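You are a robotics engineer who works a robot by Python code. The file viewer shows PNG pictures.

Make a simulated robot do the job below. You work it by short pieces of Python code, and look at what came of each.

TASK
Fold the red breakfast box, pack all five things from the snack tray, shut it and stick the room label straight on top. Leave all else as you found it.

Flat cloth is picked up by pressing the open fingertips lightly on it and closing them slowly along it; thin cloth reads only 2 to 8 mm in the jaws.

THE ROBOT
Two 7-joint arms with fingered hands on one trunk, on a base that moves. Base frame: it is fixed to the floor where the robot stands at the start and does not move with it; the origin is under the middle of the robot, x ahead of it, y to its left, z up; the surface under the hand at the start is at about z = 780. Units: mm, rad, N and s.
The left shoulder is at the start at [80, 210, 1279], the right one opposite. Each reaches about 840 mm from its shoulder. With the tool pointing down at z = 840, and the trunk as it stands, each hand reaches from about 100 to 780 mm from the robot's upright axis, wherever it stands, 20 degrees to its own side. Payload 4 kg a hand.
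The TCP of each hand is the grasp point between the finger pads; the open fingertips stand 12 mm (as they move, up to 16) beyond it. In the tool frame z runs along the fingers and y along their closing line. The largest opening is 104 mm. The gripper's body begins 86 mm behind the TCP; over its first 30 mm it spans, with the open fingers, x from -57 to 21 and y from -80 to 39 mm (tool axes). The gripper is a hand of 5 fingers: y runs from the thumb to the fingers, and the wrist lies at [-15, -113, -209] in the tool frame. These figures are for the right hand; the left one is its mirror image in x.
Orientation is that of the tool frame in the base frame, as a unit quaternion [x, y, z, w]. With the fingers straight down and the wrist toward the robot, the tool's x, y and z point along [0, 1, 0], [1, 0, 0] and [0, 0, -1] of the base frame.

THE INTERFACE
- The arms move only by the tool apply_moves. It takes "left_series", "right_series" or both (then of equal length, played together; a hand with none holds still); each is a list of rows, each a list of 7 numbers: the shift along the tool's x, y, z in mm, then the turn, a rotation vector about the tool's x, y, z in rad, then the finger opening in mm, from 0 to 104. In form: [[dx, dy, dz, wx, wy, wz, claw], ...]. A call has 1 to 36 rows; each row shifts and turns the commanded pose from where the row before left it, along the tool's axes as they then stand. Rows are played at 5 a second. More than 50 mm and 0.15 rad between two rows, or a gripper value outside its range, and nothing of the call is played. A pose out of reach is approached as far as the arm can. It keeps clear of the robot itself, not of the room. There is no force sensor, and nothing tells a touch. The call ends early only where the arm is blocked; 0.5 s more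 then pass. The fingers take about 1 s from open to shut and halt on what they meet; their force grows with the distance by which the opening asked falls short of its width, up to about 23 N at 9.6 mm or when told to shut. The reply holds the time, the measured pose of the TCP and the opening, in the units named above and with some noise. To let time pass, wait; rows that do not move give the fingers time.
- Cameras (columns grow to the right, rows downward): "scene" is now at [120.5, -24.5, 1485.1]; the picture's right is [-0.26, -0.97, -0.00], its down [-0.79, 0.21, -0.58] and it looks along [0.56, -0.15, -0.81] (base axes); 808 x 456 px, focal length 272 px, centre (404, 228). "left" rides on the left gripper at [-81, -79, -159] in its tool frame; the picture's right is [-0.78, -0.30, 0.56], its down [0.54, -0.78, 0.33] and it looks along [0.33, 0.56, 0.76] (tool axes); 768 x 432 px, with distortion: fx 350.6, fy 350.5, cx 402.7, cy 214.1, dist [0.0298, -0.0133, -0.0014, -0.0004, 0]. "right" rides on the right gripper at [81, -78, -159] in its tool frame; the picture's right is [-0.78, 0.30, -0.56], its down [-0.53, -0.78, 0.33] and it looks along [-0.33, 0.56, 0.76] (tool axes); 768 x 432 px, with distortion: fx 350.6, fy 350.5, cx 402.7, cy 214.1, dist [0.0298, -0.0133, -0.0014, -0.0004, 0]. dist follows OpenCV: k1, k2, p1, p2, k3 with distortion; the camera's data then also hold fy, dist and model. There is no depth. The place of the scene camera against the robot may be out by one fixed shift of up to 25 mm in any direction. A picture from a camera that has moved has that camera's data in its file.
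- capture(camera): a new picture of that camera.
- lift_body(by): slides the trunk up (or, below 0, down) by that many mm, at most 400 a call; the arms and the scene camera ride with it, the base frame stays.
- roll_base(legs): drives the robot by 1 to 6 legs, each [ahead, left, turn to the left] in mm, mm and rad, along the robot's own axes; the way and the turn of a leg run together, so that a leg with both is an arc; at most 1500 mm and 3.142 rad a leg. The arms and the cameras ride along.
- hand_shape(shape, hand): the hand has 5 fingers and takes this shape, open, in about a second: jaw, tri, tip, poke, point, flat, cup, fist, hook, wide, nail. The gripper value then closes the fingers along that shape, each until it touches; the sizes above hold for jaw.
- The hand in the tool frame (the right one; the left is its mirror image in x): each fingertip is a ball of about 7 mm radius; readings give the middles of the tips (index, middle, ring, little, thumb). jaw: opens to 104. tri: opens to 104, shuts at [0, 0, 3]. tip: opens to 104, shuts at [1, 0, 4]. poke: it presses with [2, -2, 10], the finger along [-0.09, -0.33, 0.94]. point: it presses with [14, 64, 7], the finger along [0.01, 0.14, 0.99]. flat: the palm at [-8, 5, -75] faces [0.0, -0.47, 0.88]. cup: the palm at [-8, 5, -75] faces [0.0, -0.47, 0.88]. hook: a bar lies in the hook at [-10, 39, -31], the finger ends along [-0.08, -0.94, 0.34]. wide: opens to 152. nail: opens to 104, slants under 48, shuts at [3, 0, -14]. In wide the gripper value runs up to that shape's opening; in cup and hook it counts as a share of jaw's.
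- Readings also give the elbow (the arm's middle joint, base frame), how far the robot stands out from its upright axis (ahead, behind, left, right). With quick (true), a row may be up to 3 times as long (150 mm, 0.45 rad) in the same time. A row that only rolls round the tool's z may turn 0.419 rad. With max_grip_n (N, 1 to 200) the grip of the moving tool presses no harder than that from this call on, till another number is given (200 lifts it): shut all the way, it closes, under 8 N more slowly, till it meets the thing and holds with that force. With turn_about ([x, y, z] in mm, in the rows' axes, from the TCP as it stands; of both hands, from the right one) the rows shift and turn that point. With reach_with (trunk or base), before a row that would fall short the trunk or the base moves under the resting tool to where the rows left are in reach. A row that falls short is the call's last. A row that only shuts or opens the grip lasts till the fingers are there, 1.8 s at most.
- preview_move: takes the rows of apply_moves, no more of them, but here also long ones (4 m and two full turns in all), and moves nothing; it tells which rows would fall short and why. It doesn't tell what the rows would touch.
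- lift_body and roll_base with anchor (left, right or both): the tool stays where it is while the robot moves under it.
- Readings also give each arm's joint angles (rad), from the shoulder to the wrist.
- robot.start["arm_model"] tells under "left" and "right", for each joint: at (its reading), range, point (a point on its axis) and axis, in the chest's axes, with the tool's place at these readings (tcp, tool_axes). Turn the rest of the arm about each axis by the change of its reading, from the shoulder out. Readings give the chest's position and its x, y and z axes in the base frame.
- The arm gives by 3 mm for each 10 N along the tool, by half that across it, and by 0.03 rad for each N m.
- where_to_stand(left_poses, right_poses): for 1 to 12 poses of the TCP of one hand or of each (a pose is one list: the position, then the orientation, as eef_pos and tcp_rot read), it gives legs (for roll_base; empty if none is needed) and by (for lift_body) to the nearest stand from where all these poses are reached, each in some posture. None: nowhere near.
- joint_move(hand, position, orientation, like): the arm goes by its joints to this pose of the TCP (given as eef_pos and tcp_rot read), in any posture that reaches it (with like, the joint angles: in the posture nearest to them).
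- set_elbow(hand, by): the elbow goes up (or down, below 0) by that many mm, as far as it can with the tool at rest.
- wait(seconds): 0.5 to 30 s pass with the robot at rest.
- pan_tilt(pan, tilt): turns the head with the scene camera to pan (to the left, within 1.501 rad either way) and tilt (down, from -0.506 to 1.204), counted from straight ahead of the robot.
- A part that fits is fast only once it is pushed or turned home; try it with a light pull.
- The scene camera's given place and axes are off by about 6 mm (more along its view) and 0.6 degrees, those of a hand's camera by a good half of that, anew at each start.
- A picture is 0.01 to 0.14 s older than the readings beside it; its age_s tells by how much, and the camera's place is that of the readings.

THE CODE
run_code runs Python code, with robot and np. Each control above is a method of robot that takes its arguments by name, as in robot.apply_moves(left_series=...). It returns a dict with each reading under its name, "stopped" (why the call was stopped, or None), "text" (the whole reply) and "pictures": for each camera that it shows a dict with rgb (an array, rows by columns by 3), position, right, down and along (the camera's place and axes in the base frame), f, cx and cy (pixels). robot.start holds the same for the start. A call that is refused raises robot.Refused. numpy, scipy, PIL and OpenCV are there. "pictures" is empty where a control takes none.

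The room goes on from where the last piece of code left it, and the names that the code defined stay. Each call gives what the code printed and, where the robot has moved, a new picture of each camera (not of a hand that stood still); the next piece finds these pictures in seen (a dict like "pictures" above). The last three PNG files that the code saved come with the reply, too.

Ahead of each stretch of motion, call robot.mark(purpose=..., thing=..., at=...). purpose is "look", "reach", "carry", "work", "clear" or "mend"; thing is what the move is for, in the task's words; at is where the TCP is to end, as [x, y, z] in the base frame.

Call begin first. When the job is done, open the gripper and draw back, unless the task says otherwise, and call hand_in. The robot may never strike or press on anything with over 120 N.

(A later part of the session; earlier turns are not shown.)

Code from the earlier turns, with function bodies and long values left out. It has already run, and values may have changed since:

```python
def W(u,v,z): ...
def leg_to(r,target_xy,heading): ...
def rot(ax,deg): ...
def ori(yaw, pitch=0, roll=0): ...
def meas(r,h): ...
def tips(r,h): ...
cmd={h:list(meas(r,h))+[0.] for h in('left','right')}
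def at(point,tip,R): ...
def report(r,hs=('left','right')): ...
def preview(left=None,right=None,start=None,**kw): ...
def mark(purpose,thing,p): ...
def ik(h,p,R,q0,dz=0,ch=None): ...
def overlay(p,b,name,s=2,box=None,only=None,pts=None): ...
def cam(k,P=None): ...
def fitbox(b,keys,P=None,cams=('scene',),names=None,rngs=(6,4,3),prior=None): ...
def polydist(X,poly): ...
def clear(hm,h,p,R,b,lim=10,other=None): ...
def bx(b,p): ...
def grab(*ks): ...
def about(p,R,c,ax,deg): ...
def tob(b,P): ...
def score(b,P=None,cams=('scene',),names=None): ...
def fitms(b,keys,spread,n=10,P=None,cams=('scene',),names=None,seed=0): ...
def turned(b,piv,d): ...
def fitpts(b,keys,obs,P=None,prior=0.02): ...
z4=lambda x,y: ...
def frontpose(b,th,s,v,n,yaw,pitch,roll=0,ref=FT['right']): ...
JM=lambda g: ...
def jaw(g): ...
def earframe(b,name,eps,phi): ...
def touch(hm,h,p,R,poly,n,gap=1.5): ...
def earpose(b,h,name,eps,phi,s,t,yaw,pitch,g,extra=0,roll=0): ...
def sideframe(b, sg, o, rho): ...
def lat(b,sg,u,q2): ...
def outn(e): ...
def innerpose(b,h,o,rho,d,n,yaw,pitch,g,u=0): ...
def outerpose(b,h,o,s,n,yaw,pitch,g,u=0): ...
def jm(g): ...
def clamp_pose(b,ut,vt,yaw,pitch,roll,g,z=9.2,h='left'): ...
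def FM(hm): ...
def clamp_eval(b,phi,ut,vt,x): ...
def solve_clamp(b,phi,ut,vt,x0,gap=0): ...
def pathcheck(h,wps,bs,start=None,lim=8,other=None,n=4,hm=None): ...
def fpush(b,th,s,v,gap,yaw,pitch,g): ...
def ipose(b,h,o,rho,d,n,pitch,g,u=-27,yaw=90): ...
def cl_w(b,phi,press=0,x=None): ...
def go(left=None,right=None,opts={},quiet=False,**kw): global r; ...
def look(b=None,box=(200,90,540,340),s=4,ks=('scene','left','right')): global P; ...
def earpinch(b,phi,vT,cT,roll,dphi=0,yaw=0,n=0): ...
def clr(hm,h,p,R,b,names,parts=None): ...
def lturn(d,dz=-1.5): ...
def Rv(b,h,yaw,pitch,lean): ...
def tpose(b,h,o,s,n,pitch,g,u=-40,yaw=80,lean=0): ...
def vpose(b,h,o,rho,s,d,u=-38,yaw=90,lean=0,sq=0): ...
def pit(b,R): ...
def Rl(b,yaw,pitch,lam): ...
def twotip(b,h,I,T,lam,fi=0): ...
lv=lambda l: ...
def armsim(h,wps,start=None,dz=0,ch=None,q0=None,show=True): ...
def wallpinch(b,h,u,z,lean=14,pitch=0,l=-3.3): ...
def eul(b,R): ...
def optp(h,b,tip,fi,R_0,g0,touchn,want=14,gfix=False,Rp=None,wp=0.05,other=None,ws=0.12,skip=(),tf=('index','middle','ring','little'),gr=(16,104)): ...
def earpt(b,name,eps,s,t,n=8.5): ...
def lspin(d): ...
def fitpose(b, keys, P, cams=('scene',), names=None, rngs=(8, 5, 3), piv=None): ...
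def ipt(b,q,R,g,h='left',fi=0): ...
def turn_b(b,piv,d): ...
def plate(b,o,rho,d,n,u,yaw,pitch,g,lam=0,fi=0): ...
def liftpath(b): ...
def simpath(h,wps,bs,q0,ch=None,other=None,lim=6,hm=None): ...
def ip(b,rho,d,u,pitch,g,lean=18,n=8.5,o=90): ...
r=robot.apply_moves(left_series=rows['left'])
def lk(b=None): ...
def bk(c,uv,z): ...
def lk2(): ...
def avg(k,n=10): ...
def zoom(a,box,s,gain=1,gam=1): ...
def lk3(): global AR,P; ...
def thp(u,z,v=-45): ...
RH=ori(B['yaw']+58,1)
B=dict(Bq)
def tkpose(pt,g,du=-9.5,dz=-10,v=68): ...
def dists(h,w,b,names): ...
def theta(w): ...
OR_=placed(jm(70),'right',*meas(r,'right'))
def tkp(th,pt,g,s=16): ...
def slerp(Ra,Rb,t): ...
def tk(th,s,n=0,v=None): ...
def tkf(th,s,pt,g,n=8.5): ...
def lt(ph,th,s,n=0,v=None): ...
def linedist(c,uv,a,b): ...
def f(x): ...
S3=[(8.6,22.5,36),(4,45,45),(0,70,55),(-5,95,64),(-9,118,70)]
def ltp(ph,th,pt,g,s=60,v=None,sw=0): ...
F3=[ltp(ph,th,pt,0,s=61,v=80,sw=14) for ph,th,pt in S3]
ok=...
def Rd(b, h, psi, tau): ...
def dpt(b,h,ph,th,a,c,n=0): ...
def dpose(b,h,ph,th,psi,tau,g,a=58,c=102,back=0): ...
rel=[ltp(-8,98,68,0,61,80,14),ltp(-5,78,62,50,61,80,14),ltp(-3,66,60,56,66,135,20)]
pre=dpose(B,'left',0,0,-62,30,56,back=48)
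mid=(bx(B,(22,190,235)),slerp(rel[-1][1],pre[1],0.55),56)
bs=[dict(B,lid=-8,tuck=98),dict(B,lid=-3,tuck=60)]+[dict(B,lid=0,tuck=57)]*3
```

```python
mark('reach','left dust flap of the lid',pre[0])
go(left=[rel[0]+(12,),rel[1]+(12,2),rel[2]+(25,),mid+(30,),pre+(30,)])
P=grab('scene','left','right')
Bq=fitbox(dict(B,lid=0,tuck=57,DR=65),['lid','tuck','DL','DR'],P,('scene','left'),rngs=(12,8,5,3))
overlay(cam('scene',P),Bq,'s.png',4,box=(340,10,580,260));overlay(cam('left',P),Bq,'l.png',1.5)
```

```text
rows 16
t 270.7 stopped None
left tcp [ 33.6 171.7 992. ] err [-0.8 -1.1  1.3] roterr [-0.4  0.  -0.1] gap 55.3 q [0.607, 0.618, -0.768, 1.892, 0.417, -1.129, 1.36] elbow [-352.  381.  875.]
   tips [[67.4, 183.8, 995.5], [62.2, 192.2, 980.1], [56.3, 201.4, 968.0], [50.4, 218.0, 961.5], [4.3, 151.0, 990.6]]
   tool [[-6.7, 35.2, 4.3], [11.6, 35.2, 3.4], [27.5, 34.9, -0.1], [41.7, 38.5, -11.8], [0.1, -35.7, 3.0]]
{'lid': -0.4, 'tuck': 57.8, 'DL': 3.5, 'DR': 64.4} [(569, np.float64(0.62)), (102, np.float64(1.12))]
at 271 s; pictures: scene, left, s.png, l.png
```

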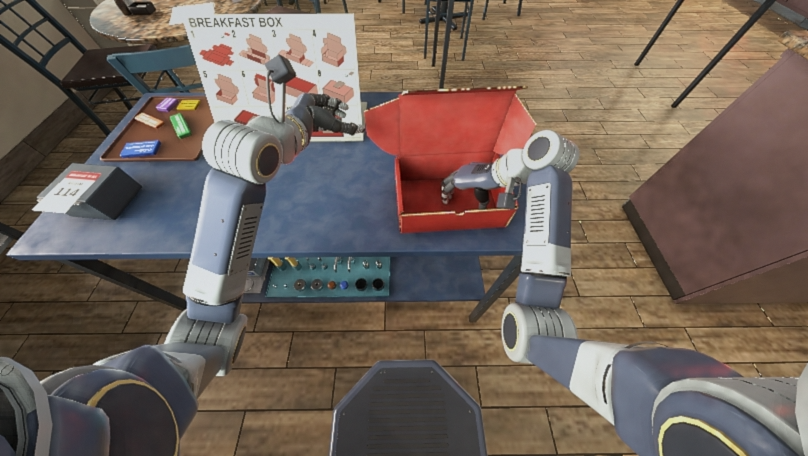

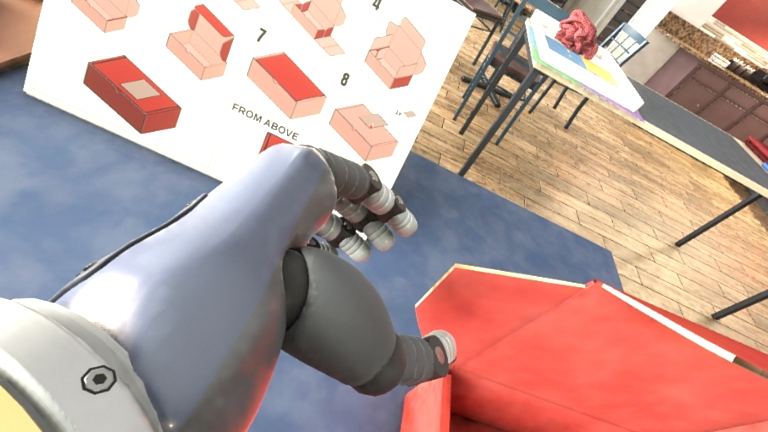

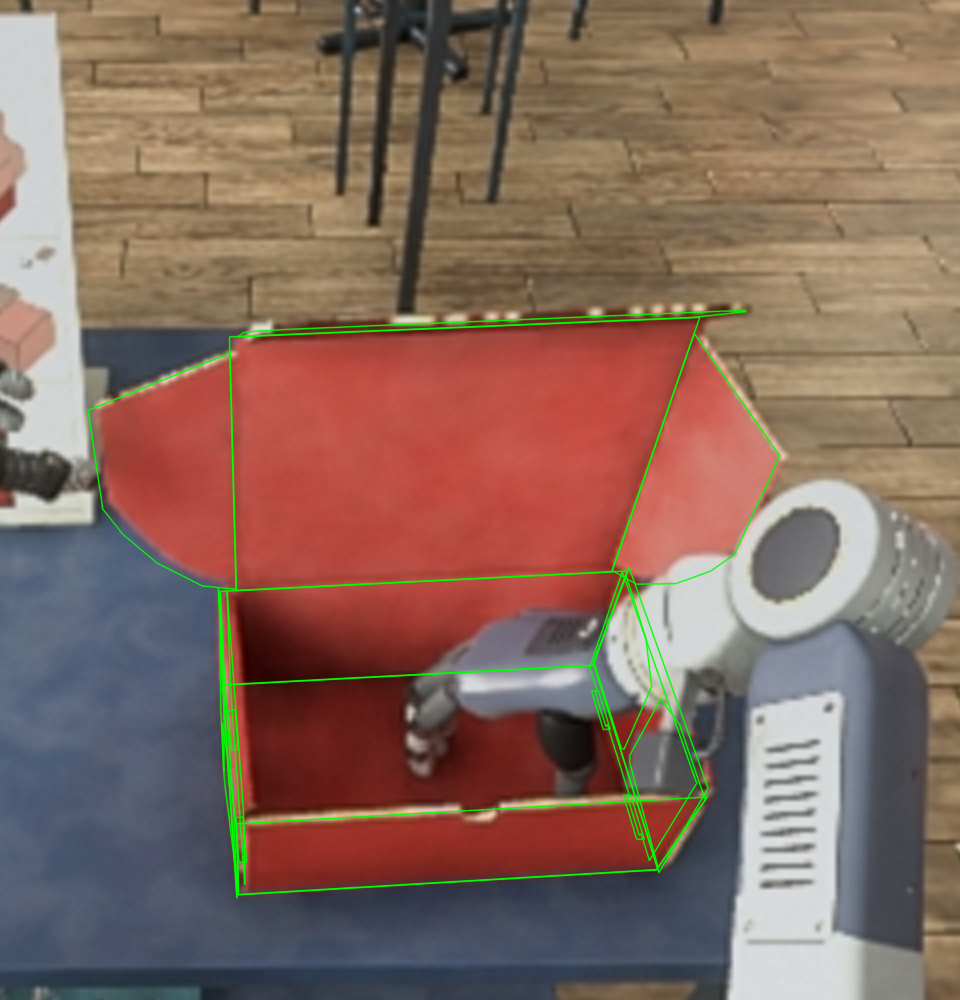

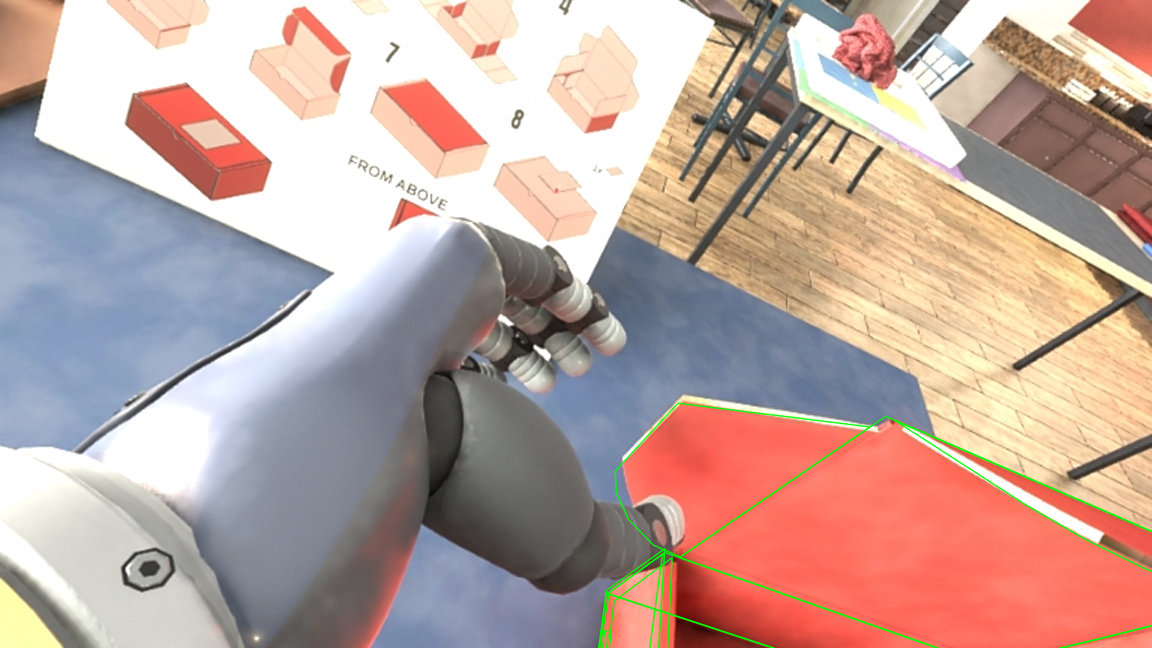

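```python
B=dict(B,lid=-0.4,tuck=58,DR=64)
SD=[(0,-62),(30,-48),(60,-33),(85,-18),(100,-10)]
FD=[dpose(B,'left',0,th,psi,28,0,a=53,c=104) for th,psi in SD]
ok=True
for w,s in zip(FD,SD):
    c_=clear(jm(3),'left',w[0],w[1],dict(B,DL=s[0]),15,OR_);print(tob(B,w[0]).round(),c_);ok&=all('/DL' in x for x in c_)
_=preview(left=FD)
if ok:
    mark('work','left dust flap of the lid',FD[-1][0])
    go(left=[(FD[0][0],FD[0][1],44,20),FD[0]+(10,3)]+[w+(14,) for w in FD[1:]])
    look(dict(B,DL=100),box=(340,10,580,260),s=4,ks=('scene','left'));report(r,['right'])
```

```text
[ 81. 170. 187.] ['ring/DL -8']
[ 54. 162. 187.] ['ring/DL -3']
[ 34. 142. 187.] ['index/DL -1']
[ 27. 120. 187.] ['index/DL -1']
[ 27. 106. 187.] ['index/DL -1']
9 every row is in reach
left fingertips at the last pose, as now bent (base frame): [[531.0, -531.0, 973.0], [524.0, -528.0, 958.0], [515.0, -523.0, 946.0], [500.0, -512.0, 938.0], [496.0, -593.0, 968.0]]
rows 13
t 274.9 stopped None
left tcp [  7.   64.6 967.1] err [ 0.8 -0.8 -1.5] roterr [ 0.  -0.2  0.2] gap 5.5 q [-0.33, 0.778, -0.756, 1.478, -0.745, -1.925, 2.468] elbow [-283.  219.  907.]
   tips [[13.0, 73.3, 970.0], [5.7, 72.8, 956.5], [-5.6, 76.2, 943.6], [-22.6, 75.1, 934.9], [8.5, 60.4, 967.8]]
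   tool [[-4.8, 9.4, 3.0], [10.5, 8.0, 2.9], [27.3, 10.1, -1.3], [42.8, 7.1, -12.1], [-1.5, -4.0, 1.4]]
t 274.9 stopped None
right tcp [-33.4 -75.6 794.2] err [ 2.4 -0.7  6.9] roterr [-0.3  0.1 -0.3] gap 70.2 q [0.005, 0.522, 0.117, 1.489, 0.527, -1.669, -0.977] elbow [-350. -141.  859.]
   tips [[-15.4, -37.0, 791.4], [-1.6, -46.0, 790.4], [13.1, -55.1, 794.0], [25.7, -61.8, 807.3], [-57.2, -112.0, 790.7]]
   tool [[5.8, 42.1, 3.3], [-10.7, 42.0, 4.3], [-28.0, 42.4, 0.7], [-42.2, 43.7, -12.6], [0.3, -43.6, 3.0]]
at 275 s; pictures: scene, left, s.png, l.png
```

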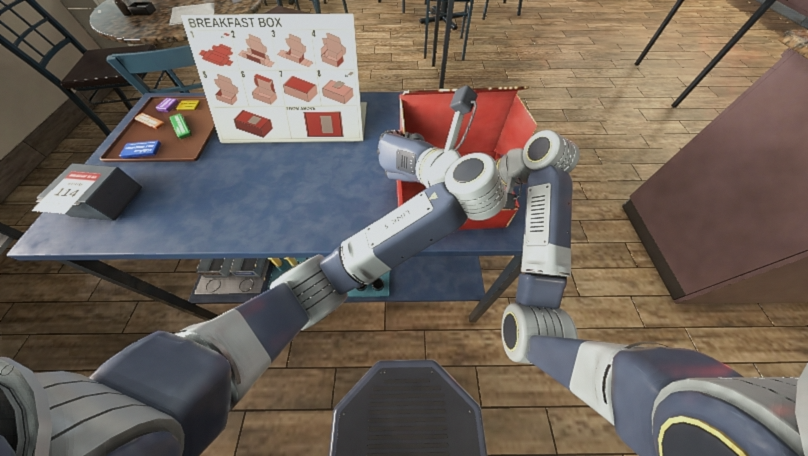

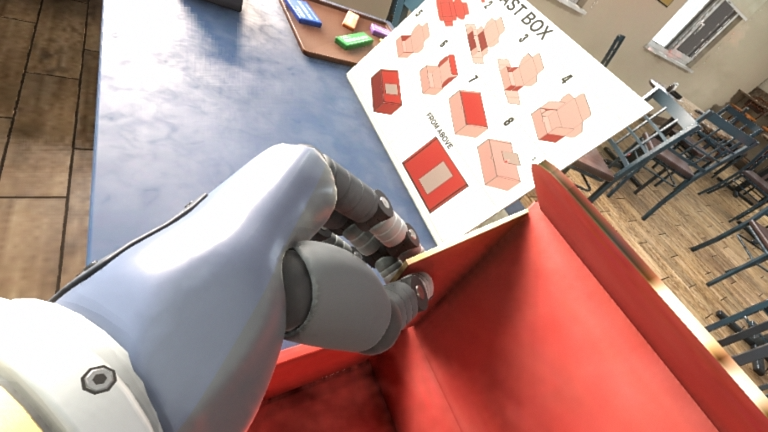

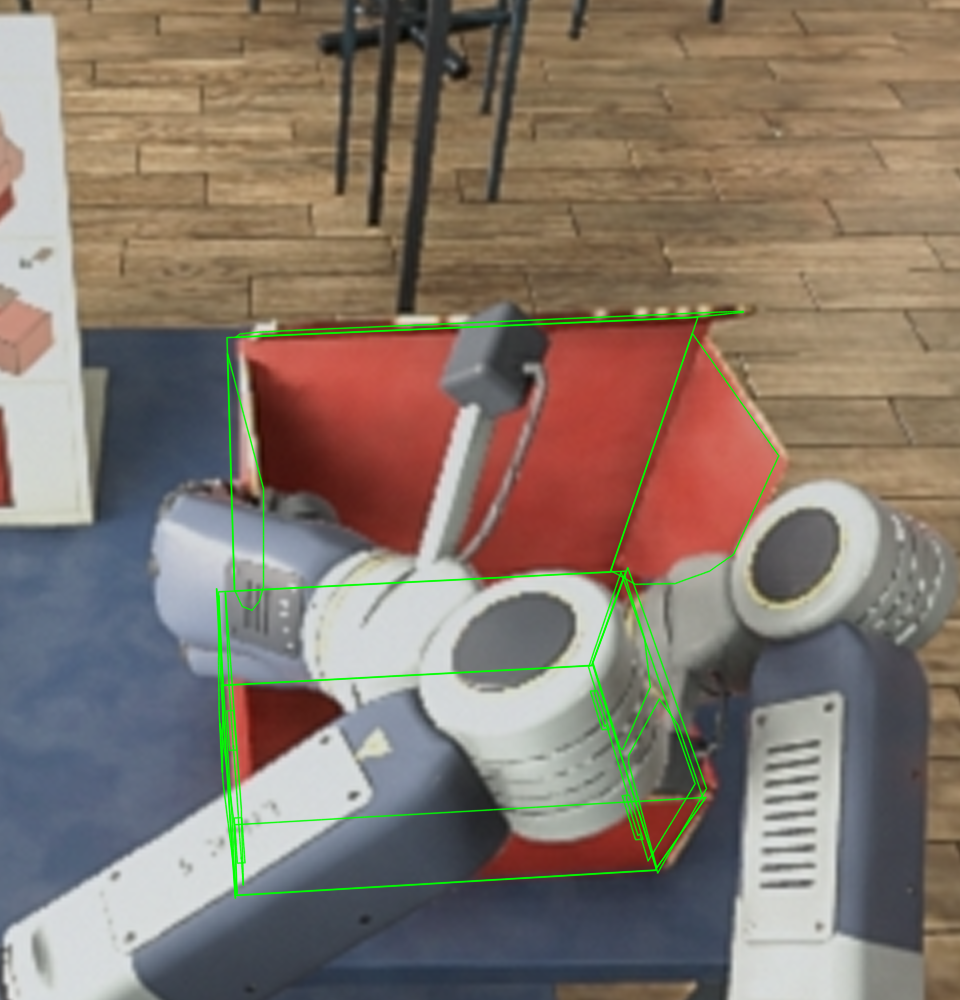

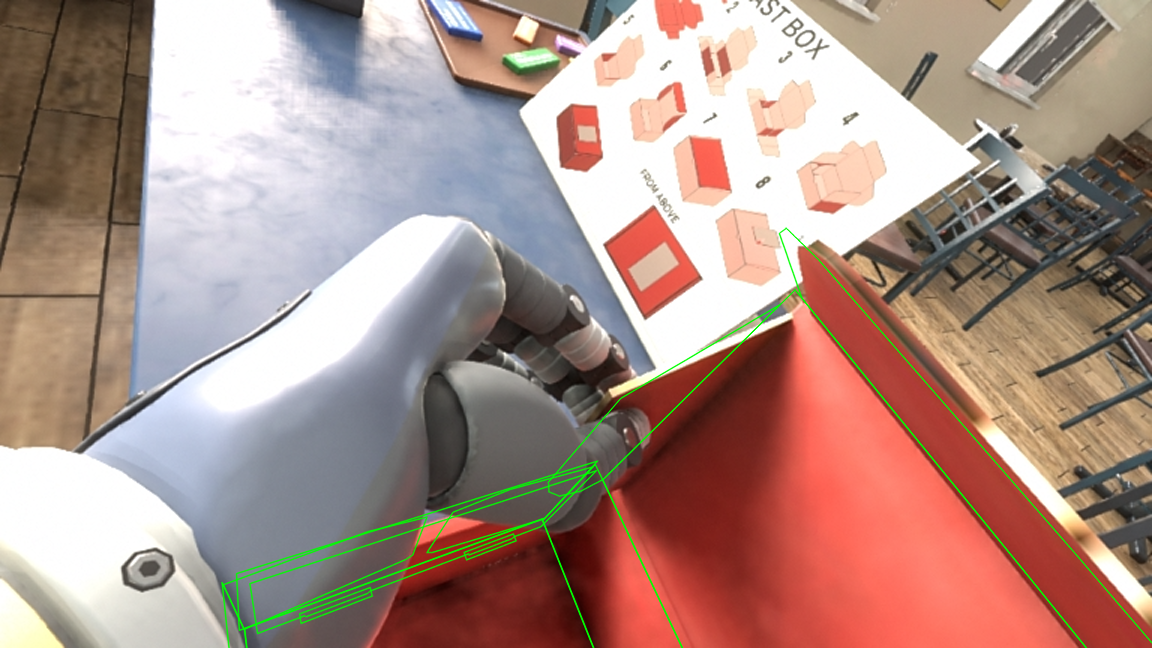

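```python
for th,psi in [(114,-14),(126,-15),(138,-15)]:
    w=dpose(B,'left',0,th,psi,28,0,a=53,c=104)
    print(th,clear(jm(3),'left',w[0],w[1],dict(B,DL=th),15,OR_),ik('left',w[0],w[1],np.array(r['left_joint angles']))[0].round(2))
for th,psi in [(114,-14),(126,-15)]:
    w=dpose(B,'left',0,th,psi,28,0,a=53,c=104);go(left=[w+(7,)])
    e=np.linalg.norm(meas(r,'left')[0]-cmd['left'][0])
    if e>3.2: break
look(dict(B,DL=th-8,v=B['v']-2),box=(340,10,580,260),s=4,ks=('left',));report(r,['right'])
```

```text
114 ['thumb/DL -4'] [-0.32  0.78 -0.76  1.48 -0.71 -1.86  2.44]
126 ['thumb/DL -8'] [-0.34  0.8  -0.75  1.45 -0.69 -1.84  2.45]
138 ['thumb/DL -7', 'wrist/OTHER 35'] [-0.36  0.82 -0.74  1.39 -0.68 -1.82  2.47]
rows 2
t 275.8 stopped None
left tcp [ 11.5  53.9 968.3] err [ 0.8  0.6 -0.3] roterr [-0.2 -0.1  0.7] gap 4.9 q [-0.363, 0.761, -0.693, 1.484, -0.757, -1.857, 2.419] elbow [-289.  216.  900.]
   tips [[19.4, 62.2, 972.7], [11.3, 62.6, 956.9], [-0.4, 66.3, 944.7], [-17.5, 66.2, 936.1], [12.1, 49.4, 970.7]]
   tool [[-6.9, 9.5, 3.5], [10.8, 8.5, 3.8], [27.3, 10.1, -1.3], [42.8, 7.1, -12.1], [-2.8, -4.4, 0.1]]
rows 2
t 276.7 stopped None
left tcp [ 18.6  46.9 968. ] err [ 1.8  2.8 -0.6] roterr [-0.2 -0.1  0.7] gap 4.3 q [-0.374, 0.775, -0.688, 1.454, -0.745, -1.833, 2.424] elbow [-287.  218.  903.]
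   tips [[28.3, 54.1, 973.0], [17.4, 54.1, 956.8], [6.9, 58.0, 944.5], [-10.2, 59.7, 935.8], [19.2, 42.4, 970.4]]
   tool [[-8.2, 8.9, 4.8], [11.1, 6.8, 3.0], [27.1, 8.7, -1.1], [42.8, 7.1, -12.1], [-2.8, -4.4, 0.1]]
t 276.7 stopped None
right tcp [-35.2 -76.2 793.2] err [ 0.6 -1.3  5.9] roterr [ 0.1 -0.5 -0.4] gap 73.3 q [0.009, 0.518, 0.122, 1.492, 0.536, -1.665, -0.983] elbow [-347. -141.  858.]
   tips [[-17.2, -40.3, 789.3], [-3.0, -47.8, 790.3], [11.4, -55.8, 793.7], [23.8, -62.7, 807.1], [-59.4, -116.1, 789.2]]
   tool [[4.5, 39.8, 4.8], [-11.5, 41.2, 3.9], [-28.0, 42.4, 0.7], [-42.2, 43.7, -12.6], [-1.3, -46.7, 2.9]]
at 277 s; pictures: scene, right, left, l.png
```

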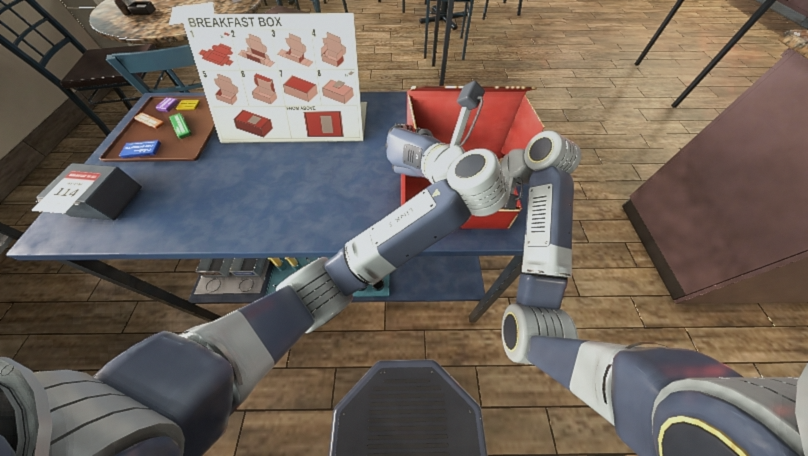

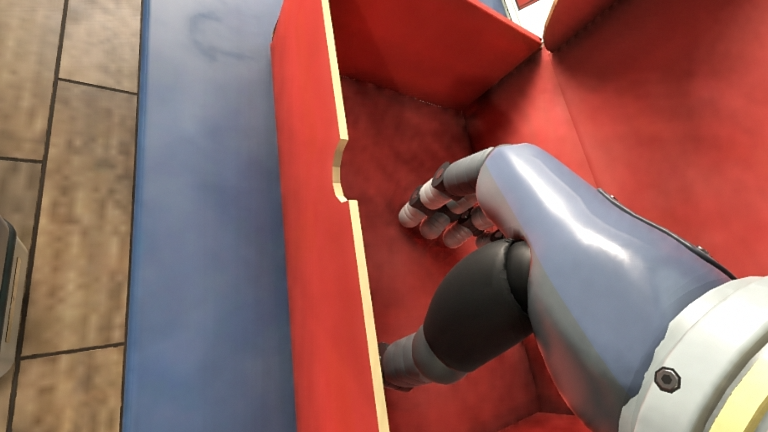

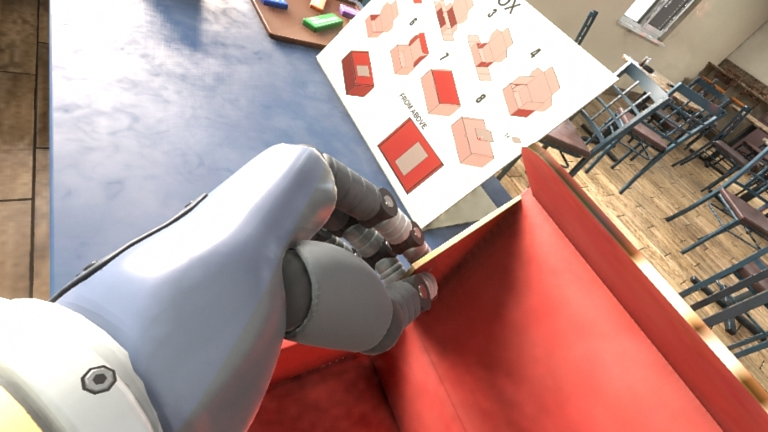

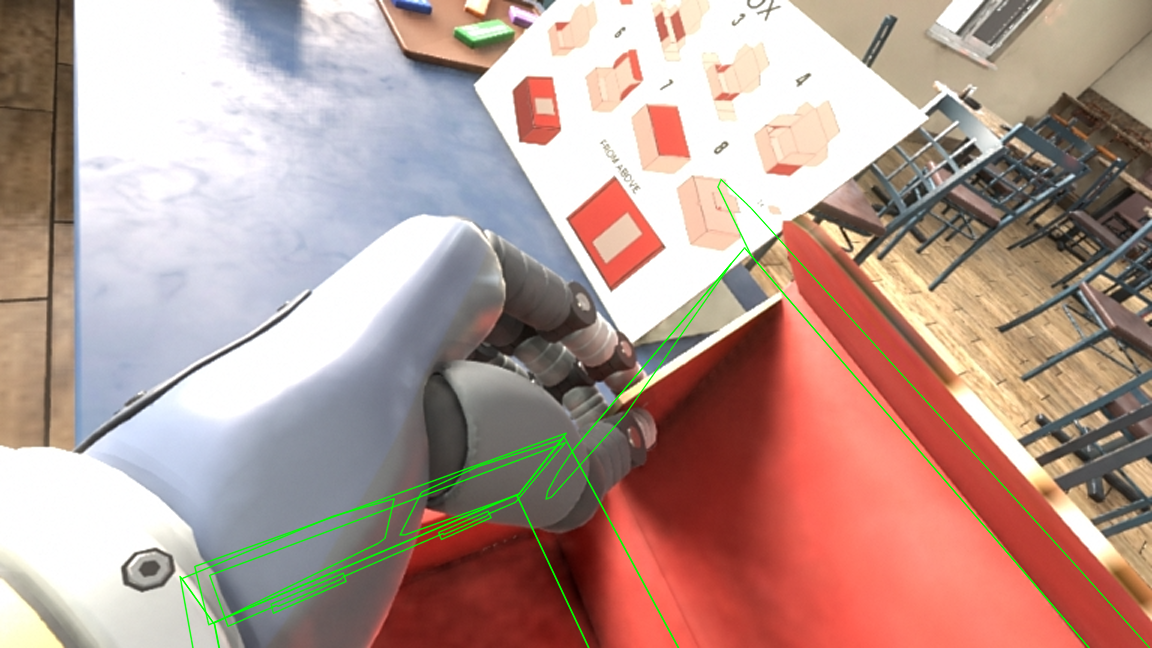

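```python
p0,R0c=cmd['left'][0],cmd['left'][1]
w1=(p0+[-6,16,0],Rd(B,'left',-20,28),48)
w2=(w1[0]+[-38,34,26],Rd(B,'left',-32,30),56)
TRAV=(np.array([-125.,385,990]),ori(22,12),80)
w3=(np.array([-95.,230,1005]),slerp(w2[1],TRAV[1],0.5),68)
pathcheck('left',[w1,w2,w3,TRAV],[dict(B,v=B['v']-12,u=B['u']+6,DL=60)]*4,lim=6,other=OR_,n=2)
def CHs(u,v,hd,z): return (np.array([u,v,z]),rot('z',hd))
picks={'blue':((180,810,793),6),'green':((285,745,795),-55),'orange':((305,850,790),-29),'purple':((388,830,794),-12),'yellow':((385,762,790),0)}
for st in [(-440,650,-25,1178),(-455,650,-28,1160),(-440,650,-25,1140)]:
    print(st);q=np.array([0.3,0.6,-0.3,1.5,0,-1.5,0.3])
    for k,(p,y) in picks.items():
        q,e,el=ik('left',np.array(p,float),ori(y),q,ch=CHs(*st));print('  ',k,round(e,1),q.round(2),el[3].round())
```

```text
0 0.5 ['index/DL -9']
0 [ 11.  60. 969.] 48 ['middle/DL -8'] ik 0.0 [-0.28  0.7  -0.71  1.59 -0.72 -1.75  2.34]
    1 0.5 ['index/DL 1']
1 [-27.  94. 995.] 56 [] ik 0.0 [-0.1   0.57 -0.72  1.95 -0.6  -1.69  2.03]
2 [ -95.  230. 1005.] 68 [] ik 0.0 [ 0.23  0.61 -0.57  2.31 -0.23 -1.99  1.11]
3 [-125.  385.  990.] 80 [] ik 0.0 [ 0.94  0.8  -0.7   2.27  0.35 -1.99  0.51]
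(-440, 650, -25, 1178)
   blue 0.0 [ 0.57  0.3  -0.15  1.6  -0.04 -1.26  0.13] [-211.  820.  886.]
   green 0.0 [ 0.53  0.86 -0.04  0.76  0.59 -1.3  -1.09] [-66. 829. 969.]
   orange 0.0 [ 0.65  0.83  0.02  0.81  0.44 -1.16 -0.81] [-78. 851. 960.]
   purple 0.0 [ 0.55  1.14 -0.04  0.25  0.3  -0.79 -0.44] [ -17.  839. 1036.]
   yellow 0.0 [ 0.41  1.06 -0.13  0.39  0.04 -0.81  0.11] [ -28.  803. 1016.]
(-455, 650, -28, 1160)
   blue 0.0 [ 0.62  0.35 -0.12  1.61 -0.02 -1.31  0.1 ] [-205.  812.  871.]
   green 0.0 [ 0.59  0.91 -0.02  0.74  0.58 -1.33 -1.09] [-64. 821. 960.]
   orange 0.0 [ 0.71  0.87  0.04  0.79  0.43 -1.2  -0.82] [-75. 846. 952.]
   purple 0.0 [ 0.61  1.2  -0.03  0.2   0.3  -0.8  -0.46] [ -17.  834. 1033.]
   yellow 0.0 [ 0.47  1.1  -0.11  0.37  0.05 -0.83  0.08] [ -28.  797. 1008.]
(-440, 650, -25, 1140)
   blue 0.0 [ 0.57  0.36 -0.15  1.67 -0.03 -1.39  0.12] [-195.  822.  852.]
   green 0.0 [ 0.53  0.89 -0.05  0.84  0.59 -1.38 -1.02] [-60. 831. 937.]
   orange 0.0 [ 0.65  0.85  0.    0.89  0.43 -1.26 -0.76] [-72. 854. 928.]
   purple 0.0 [ 0.55  1.13 -0.04  0.4   0.27 -0.92 -0.39] [-19. 839. 995.]
   yellow 0.0 [ 0.41  1.07 -0.11  0.51  0.03 -0.93  0.1 ] [-27. 803. 978.]
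at 277 s; pictures: none, as the robot has not moved
```

```python
TRAV=(np.array([-105.,385,965]),ori(22,32),80)
w3=(np.array([-85.,230,990]),slerp(w2[1],TRAV[1],0.5),68)
mark('clear','left dust flap of the lid',TRAV[0])
go(left=[w1+(10,2),w2+(22,),w3,TRAV])
P=grab('scene','left','right')
Bq=fitbox(dict(B,v=B['v']-10,u=B['u']+2,yaw=1.5,DL=58),['u','v','yaw','lid','tuck','DL','DR'],P,('scene','right'),rngs=(10,6,4,3))
overlay(cam('scene',P),Bq,'s.png',4,box=(340,10,580,260));report(r,['right'])
```

```text
rows 14
t 280.1 stopped None
left tcp [-105.2  384.8  965.7] err [-0.2 -0.2  0.7] roterr [-0.  -0.  -0.3] gap 80.3 q [0.817, 0.162, -0.59, 2.386, -0.112, -1.332, 0.166] elbow [-462.  309.  832.]
   tips [[-65.6, 393.6, 986.8], [-70.1, 409.9, 986.9], [-78.3, 425.6, 989.4], [-89.6, 436.1, 1004.0], [-142.0, 370.3, 938.3]]
   tool [[-6.5, 45.2, 3.4], [10.3, 46.8, 4.2], [28.0, 46.6, 1.2], [41.9, 48.8, -14.7], [0.2, -48.0, 2.3]]
{'u': -10.2, 'v': -51.3, 'yaw': -0.8, 'lid': -2.4, 'tuck': 62.5, 'DL': 60.5, 'DR': 69.6} [(558, np.float64(0.71)), (111, np.float64(0.56))]
t 280.1 stopped None
right tcp [-34.2 -75.7 794.1] err [ 1.6 -0.9  6.8] roterr [-0.4  0.  -0.2] gap 70.3 q [0.005, 0.524, 0.115, 1.484, 0.525, -1.67, -0.981] elbow [-345. -142.  861.]
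   tips [[-17.1, -37.7, 790.5], [-1.7, -46.7, 790.9], [12.3, -55.2, 794.0], [24.8, -61.8, 807.3], [-57.4, -114.4, 790.2]]
   tool [[6.2, 41.2, 4.0], [-11.6, 41.9, 3.7], [-28.0, 42.4, 0.7], [-42.2, 43.7, -12.6], [-1.3, -45.1, 3.4]]
at 280 s; pictures: scene, left, s.png
```

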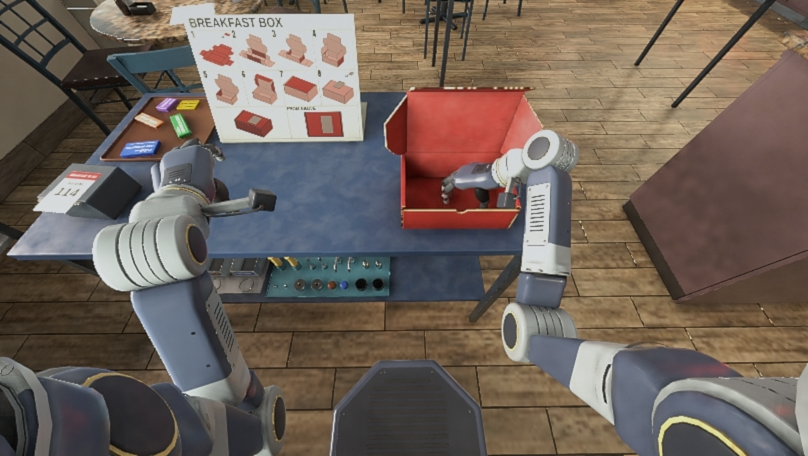

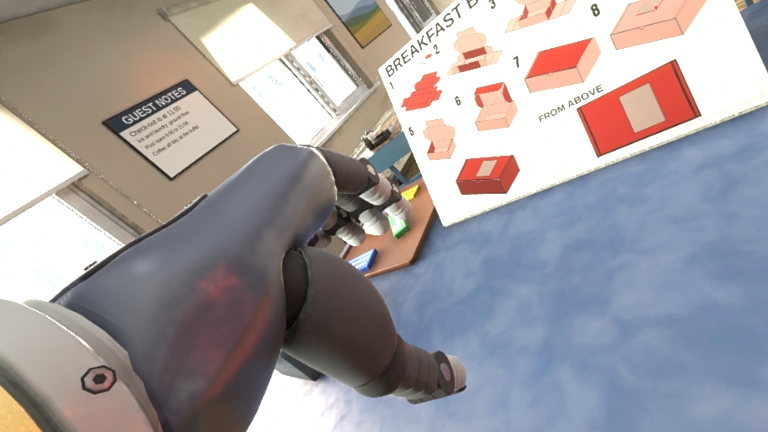

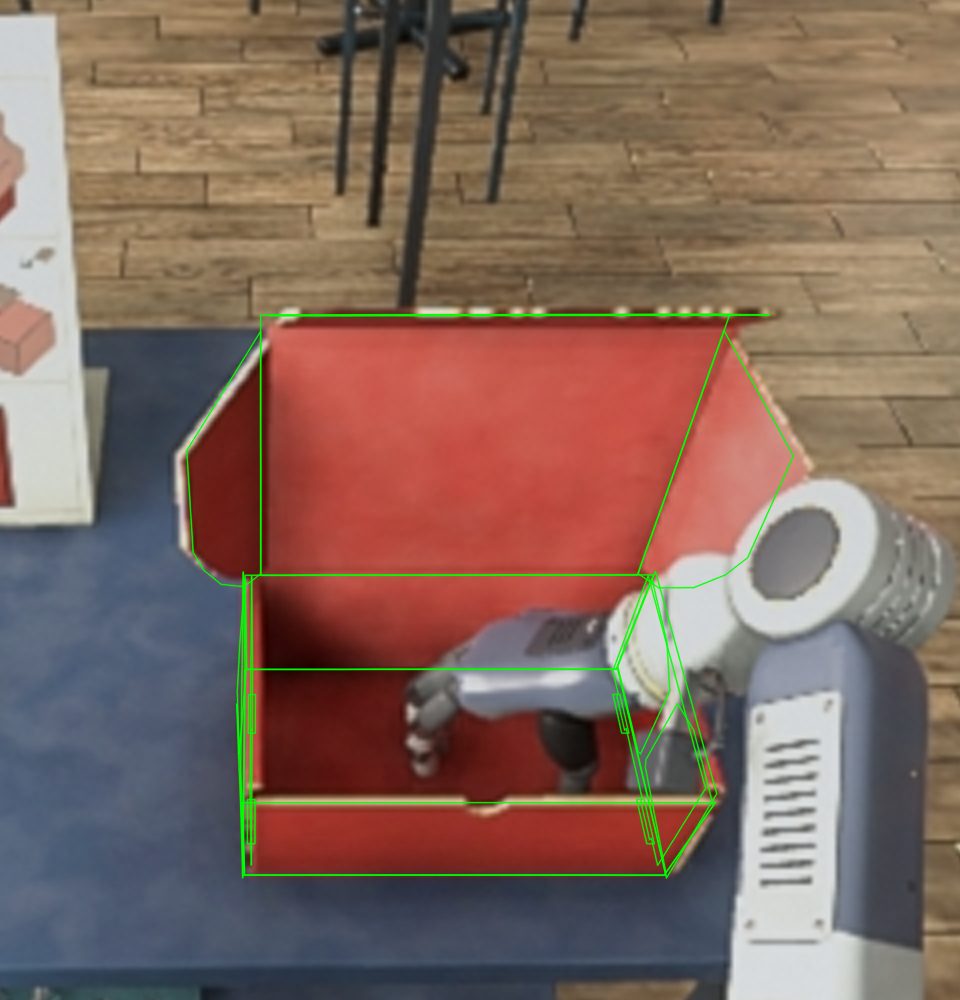

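```python
PCARD=cam('left',P);B=dict(Bq,v=-53,lid=-0.5,tuck=58,DL=57,DR=65)
d=np.array([-41.,130,0]);pr=cmd['right'][0]+d+[0,0,2.3]
leg=leg_to(r,W(-438,652,0),-0.348+np.radians(-25));print(leg)
mark('carry','red breakfast box',(-4,440,793))
go(right=[(cmd['right'][0]+[-3,8,2.3],RH,70,10,1),(pr,RH,70,24)])
B=dict(B,u=B['u']-41,v=B['v']+130)
look(B,box=(280,10,560,280),s=3,ks=('scene',))
```

```text
[-7.542786887855966, 602.5854878371282, -0.43133231299858243]
rows 7
t 282.0 stopped None
right tcp [-74.5  53.9 793.5] err [ 2.3 -1.3  3.9] roterr [-0.3 -0.2 -0.1] gap 69.9 q [-0.255, 0.431, -0.003, 1.616, 0.429, -1.529, -0.654] elbow [-372. -118.  848.]
   tips [[-56.5, 91.2, 789.9], [-44.5, 82.0, 789.7], [-28.1, 74.5, 793.6], [-15.6, 67.9, 807.0], [-94.8, 14.3, 790.5]]
   tool [[5.0, 41.1, 4.2], [-10.1, 39.8, 4.4], [-28.0, 42.4, 0.7], [-42.2, 43.7, -12.6], [-4.1, -44.3, 2.4]]
at 282 s; pictures: scene, right, s.png
```

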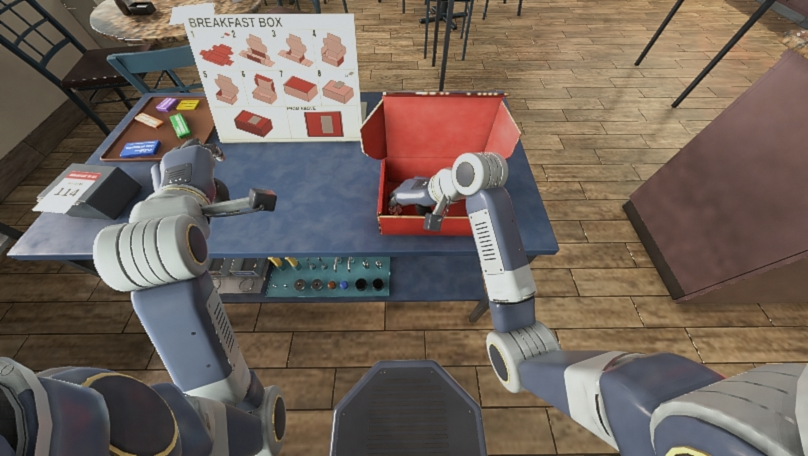

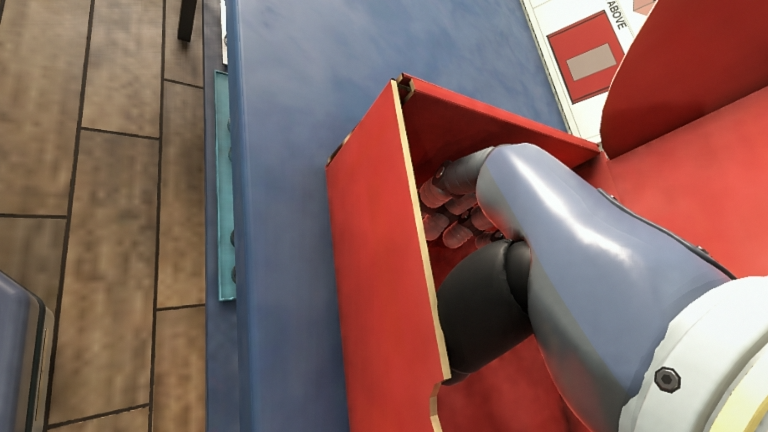

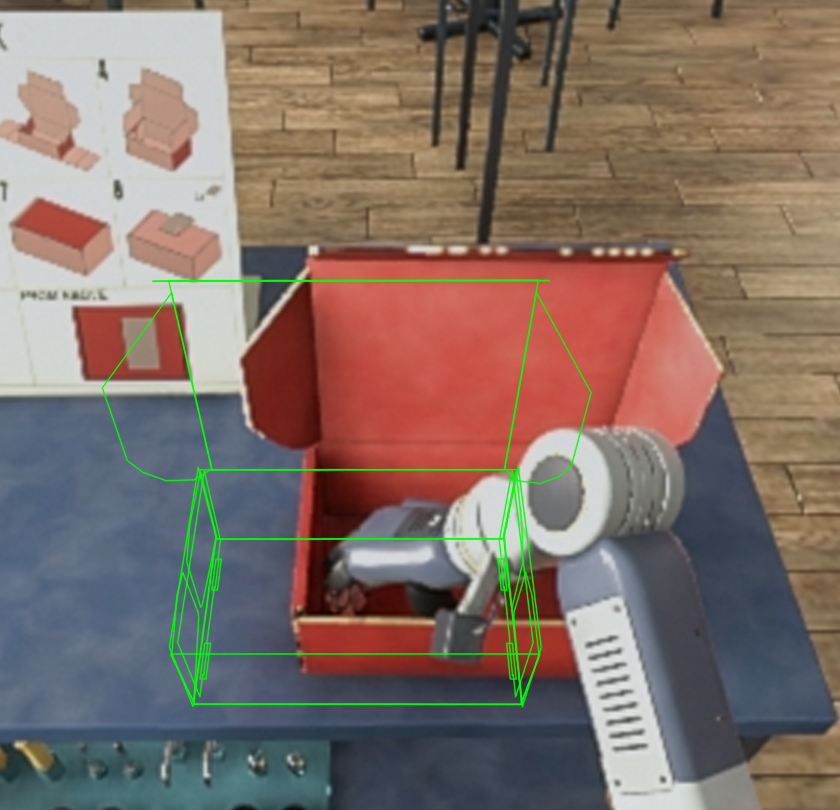

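```python
Bq=fitbox(dict(B,u=-20,v=-7,yaw=-1),['u','v','yaw'],P,('scene','right'),rngs=(12,8,5,3))
B=dict(Bq);overlay(cam('scene',P),B,'s.png',3,box=(280,10,560,280))
print([tob(B,t).round().tolist() for t in tips(r,'right')])
def fpose(b,z,pt,g,v=42):
    R=ori(b['yaw'],pt);return at(bx(b,(-81.4-z*np.tan(np.radians(90-b['F'])),v,z)),(0,0,3),R),R,g
c0=cmd['right'][0]
G=[(c0+[6,-2,14],RH,66),(c0+[2,-6,88],ori(B['yaw']+48,5),58),fpose(B,108,17,44),fpose(B,66,19,40),fpose(B,28,21,34)]
pathcheck('right',G,[B]*5,lim=7)
```

```text
{'u': -25.1, 'v': -1.6, 'yaw': -1.8} [(451, np.float64(1.23)), (159, np.float64(1.4))]
[[-34.0, 92.0, 9.0], [-22.0, 83.0, 8.0], [-5.0, 76.0, 12.0], [7.0, 70.0, 26.0], [-70.0, 14.0, 9.0]]
    0 0.25 ['thumb/base 0', 'thenar/F -9', 'index/Li 3', 'thumb/TABLE 3']
    0 0.5 ['thumb/base 4', 'thenar/F -7', 'index/Li 3', 'thumb/TABLE 6']
    0 0.75 ['thenar/F -5', 'index/Li 4']
0 [-71.  53. 804.] 66 ['thenar/F -3', 'index/Li 5'] ik 0.0 [-0.25  0.46  0.    1.6   0.44 -1.55 -0.65]
    1 0.25 ['thenar/F -5']
    1 0.5 ['thumb/F -0']
    1 0.75 ['thumb/F 3']
1 [-75.  49. 878.] 58 ['thumb/F 7'] ik 0.0 [-0.28  0.51  0.02  1.8   0.35 -1.66 -0.4 ]
    2 0.25 ['thumb/F 3']
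2 [-115.   43.  892.] 44 [] ik 0.0 [-0.57  0.28 -0.19  2.07 -0.56 -1.59  0.56]
3 [-111.   43.  850.] 40 [] ik 0.0 [-0.56  0.14 -0.19  2.01 -0.62 -1.39  0.66]
4 [-108.   43.  812.] 34 [] ik 0.0 [-0.56  0.04 -0.19  1.94 -0.68 -1.23  0.76]
at 282 s; pictures: s.png
```

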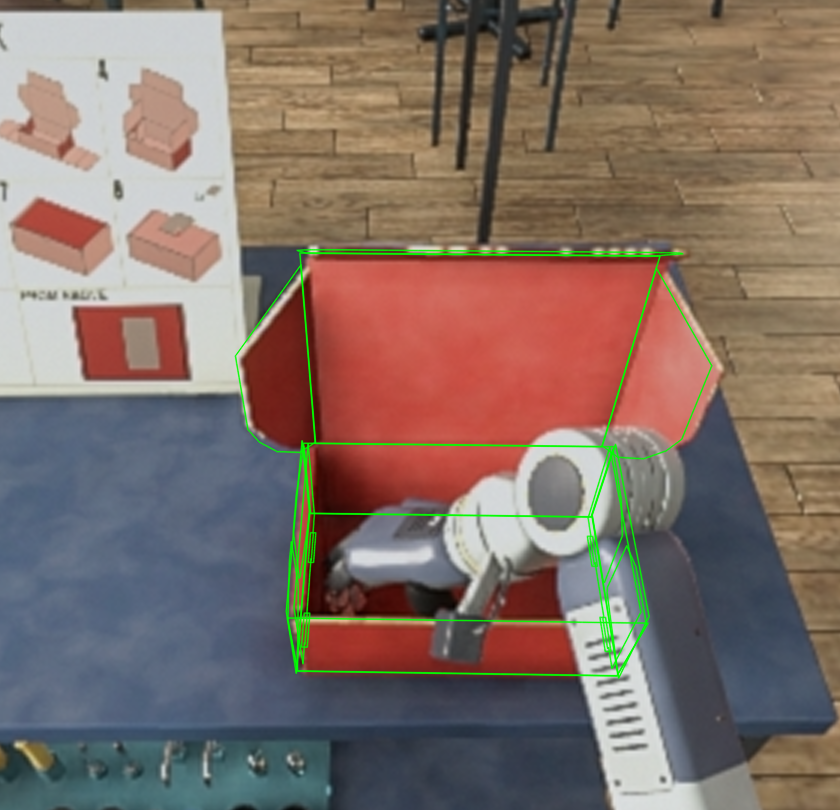

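```python
B=dict(B,v=-5.5)
G=[(c0+[14,-8,16],RH,64),(c0+[12,-12,96],ori(B['yaw']+46,5),56),fpose(B,112,17,44),fpose(B,66,19,40),fpose(B,28,21,34)]
mark('reach','front wall of the box',G[-1][0])
go(right=[G[0]+(16,),G[1]+(32,),G[2]+(30,),G[3]+(25,),G[4]+(18,)])
look(B,box=(280,10,560,280),s=3,ks=('scene','right'))
```

```text
rows 15
t 285.4 stopped None
right tcp [-108.    39.1  811.9] err [ 0.4 -0.1 -0.2] roterr [ 0.1  0.  -0.1] gap 33.2 q [-0.572, 0.033, -0.182, 1.953, -0.681, -1.225, 0.756] elbow [-487. -150.  824.]
   tips [[-85.2, 44.7, 816.3], [-83.8, 27.6, 817.5], [-86.4, 10.8, 821.0], [-88.6, -3.8, 832.3], [-127.9, 39.7, 802.6]]
   tool [[6.4, 22.7, 4.0], [-10.6, 25.0, 3.6], [-27.5, 24.4, -0.5], [-42.1, 26.8, -11.7], [0.0, -21.9, 1.6]]
at 285 s; pictures: scene, right, s.png, r.png
```

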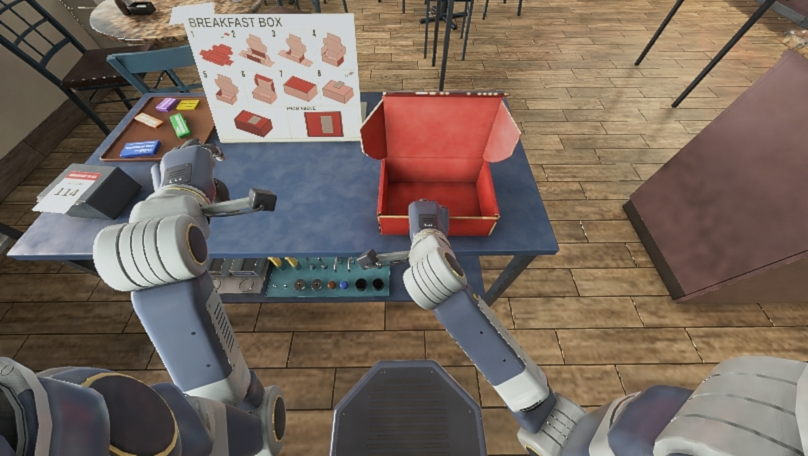

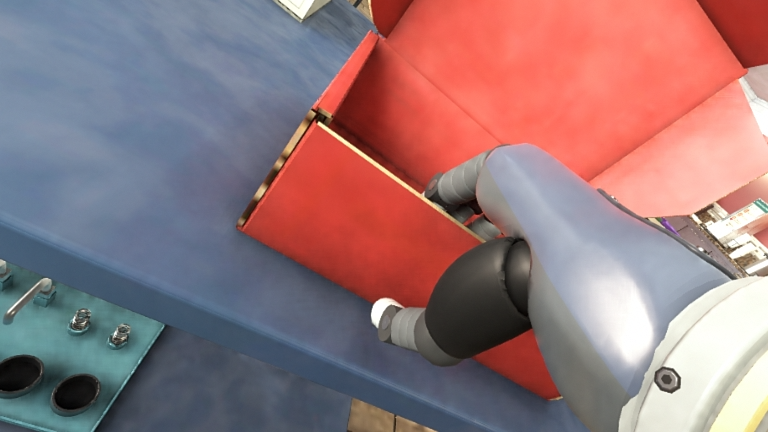

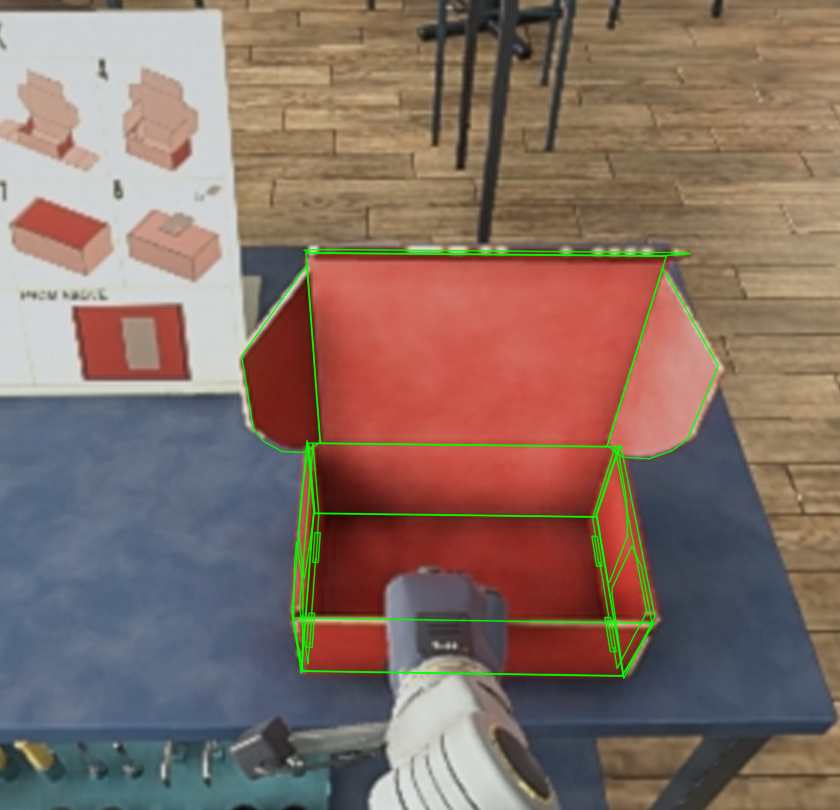

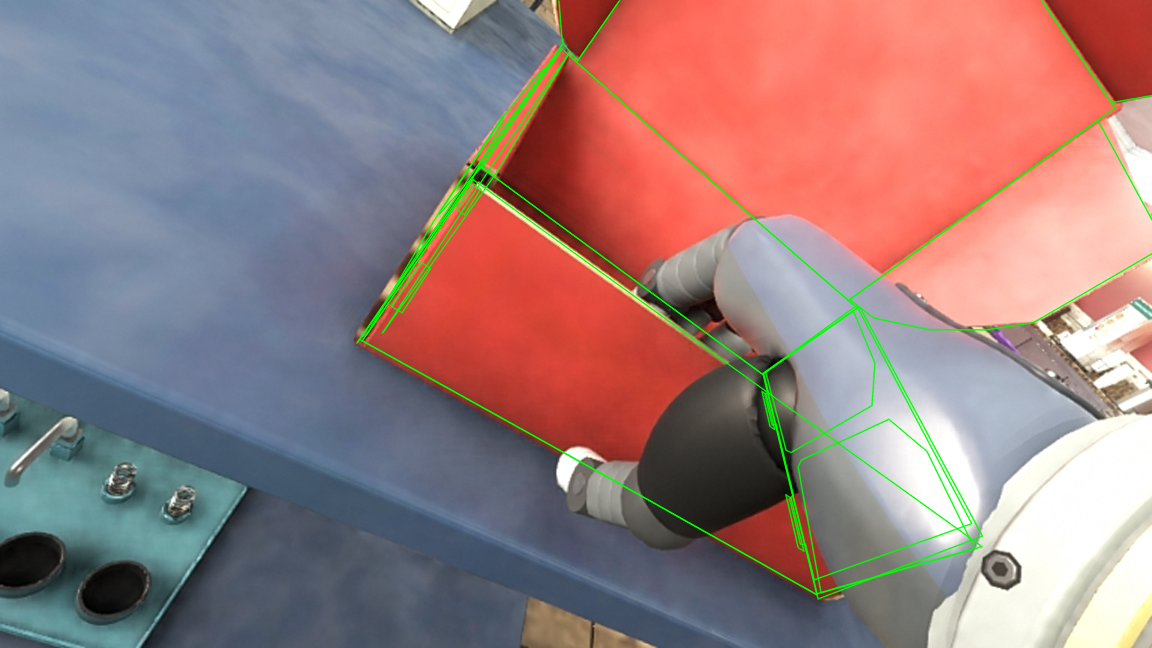

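```python
g1=fpose(B,28,25,0)
Bc=dict(B,u=-51.5,v=77,yaw=-0.3,z=B['z']+26)
g2=fpose(dict(B,z=B['z']+14),28,25.5,0);g3=fpose(Bc,28,26,0)
mark('carry','red breakfast box',(-35,520,812))
go(right=[g1+(10,3),g2+(8,),g3+(22,)])
look(Bc,box=(280,10,560,280),s=3,ks=('scene','right'))
Bq=fitbox(Bc,['u','v','z','yaw','pitch','roll'],P,('scene','right'),rngs=(10,6,4,3))
```

```text
rows 9
t 287.8 stopped None
right tcp [-136.   119.5  839.6] err [0.2 0.1 1.6] roterr [ 0.3 -0.1 -0.1] gap 0.1 q [-0.74, 0.168, -0.333, 1.859, -0.876, -1.396, 0.956] elbow [-451. -128.  829.]
   tips [[-130.3, 124.7, 836.7], [-132.3, 107.8, 838.9], [-136.1, 92.0, 839.6], [-137.2, 76.8, 853.3], [-142.2, 120.8, 833.6]]
   tool [[5.2, 3.8, 5.1], [-11.7, 3.1, 2.2], [-27.5, 0.2, -0.1], [-42.7, 5.4, -12.9], [1.2, -8.2, 2.7]]
{'u': -84.2, 'v': 73.6, 'z': 824.0, 'yaw': -3.9, 'pitch': 7.7, 'roll': 4.4} [(206, np.float64(1.42)), (237, np.float64(1.54))]
at 288 s; pictures: scene, right, s.png, r.png
```

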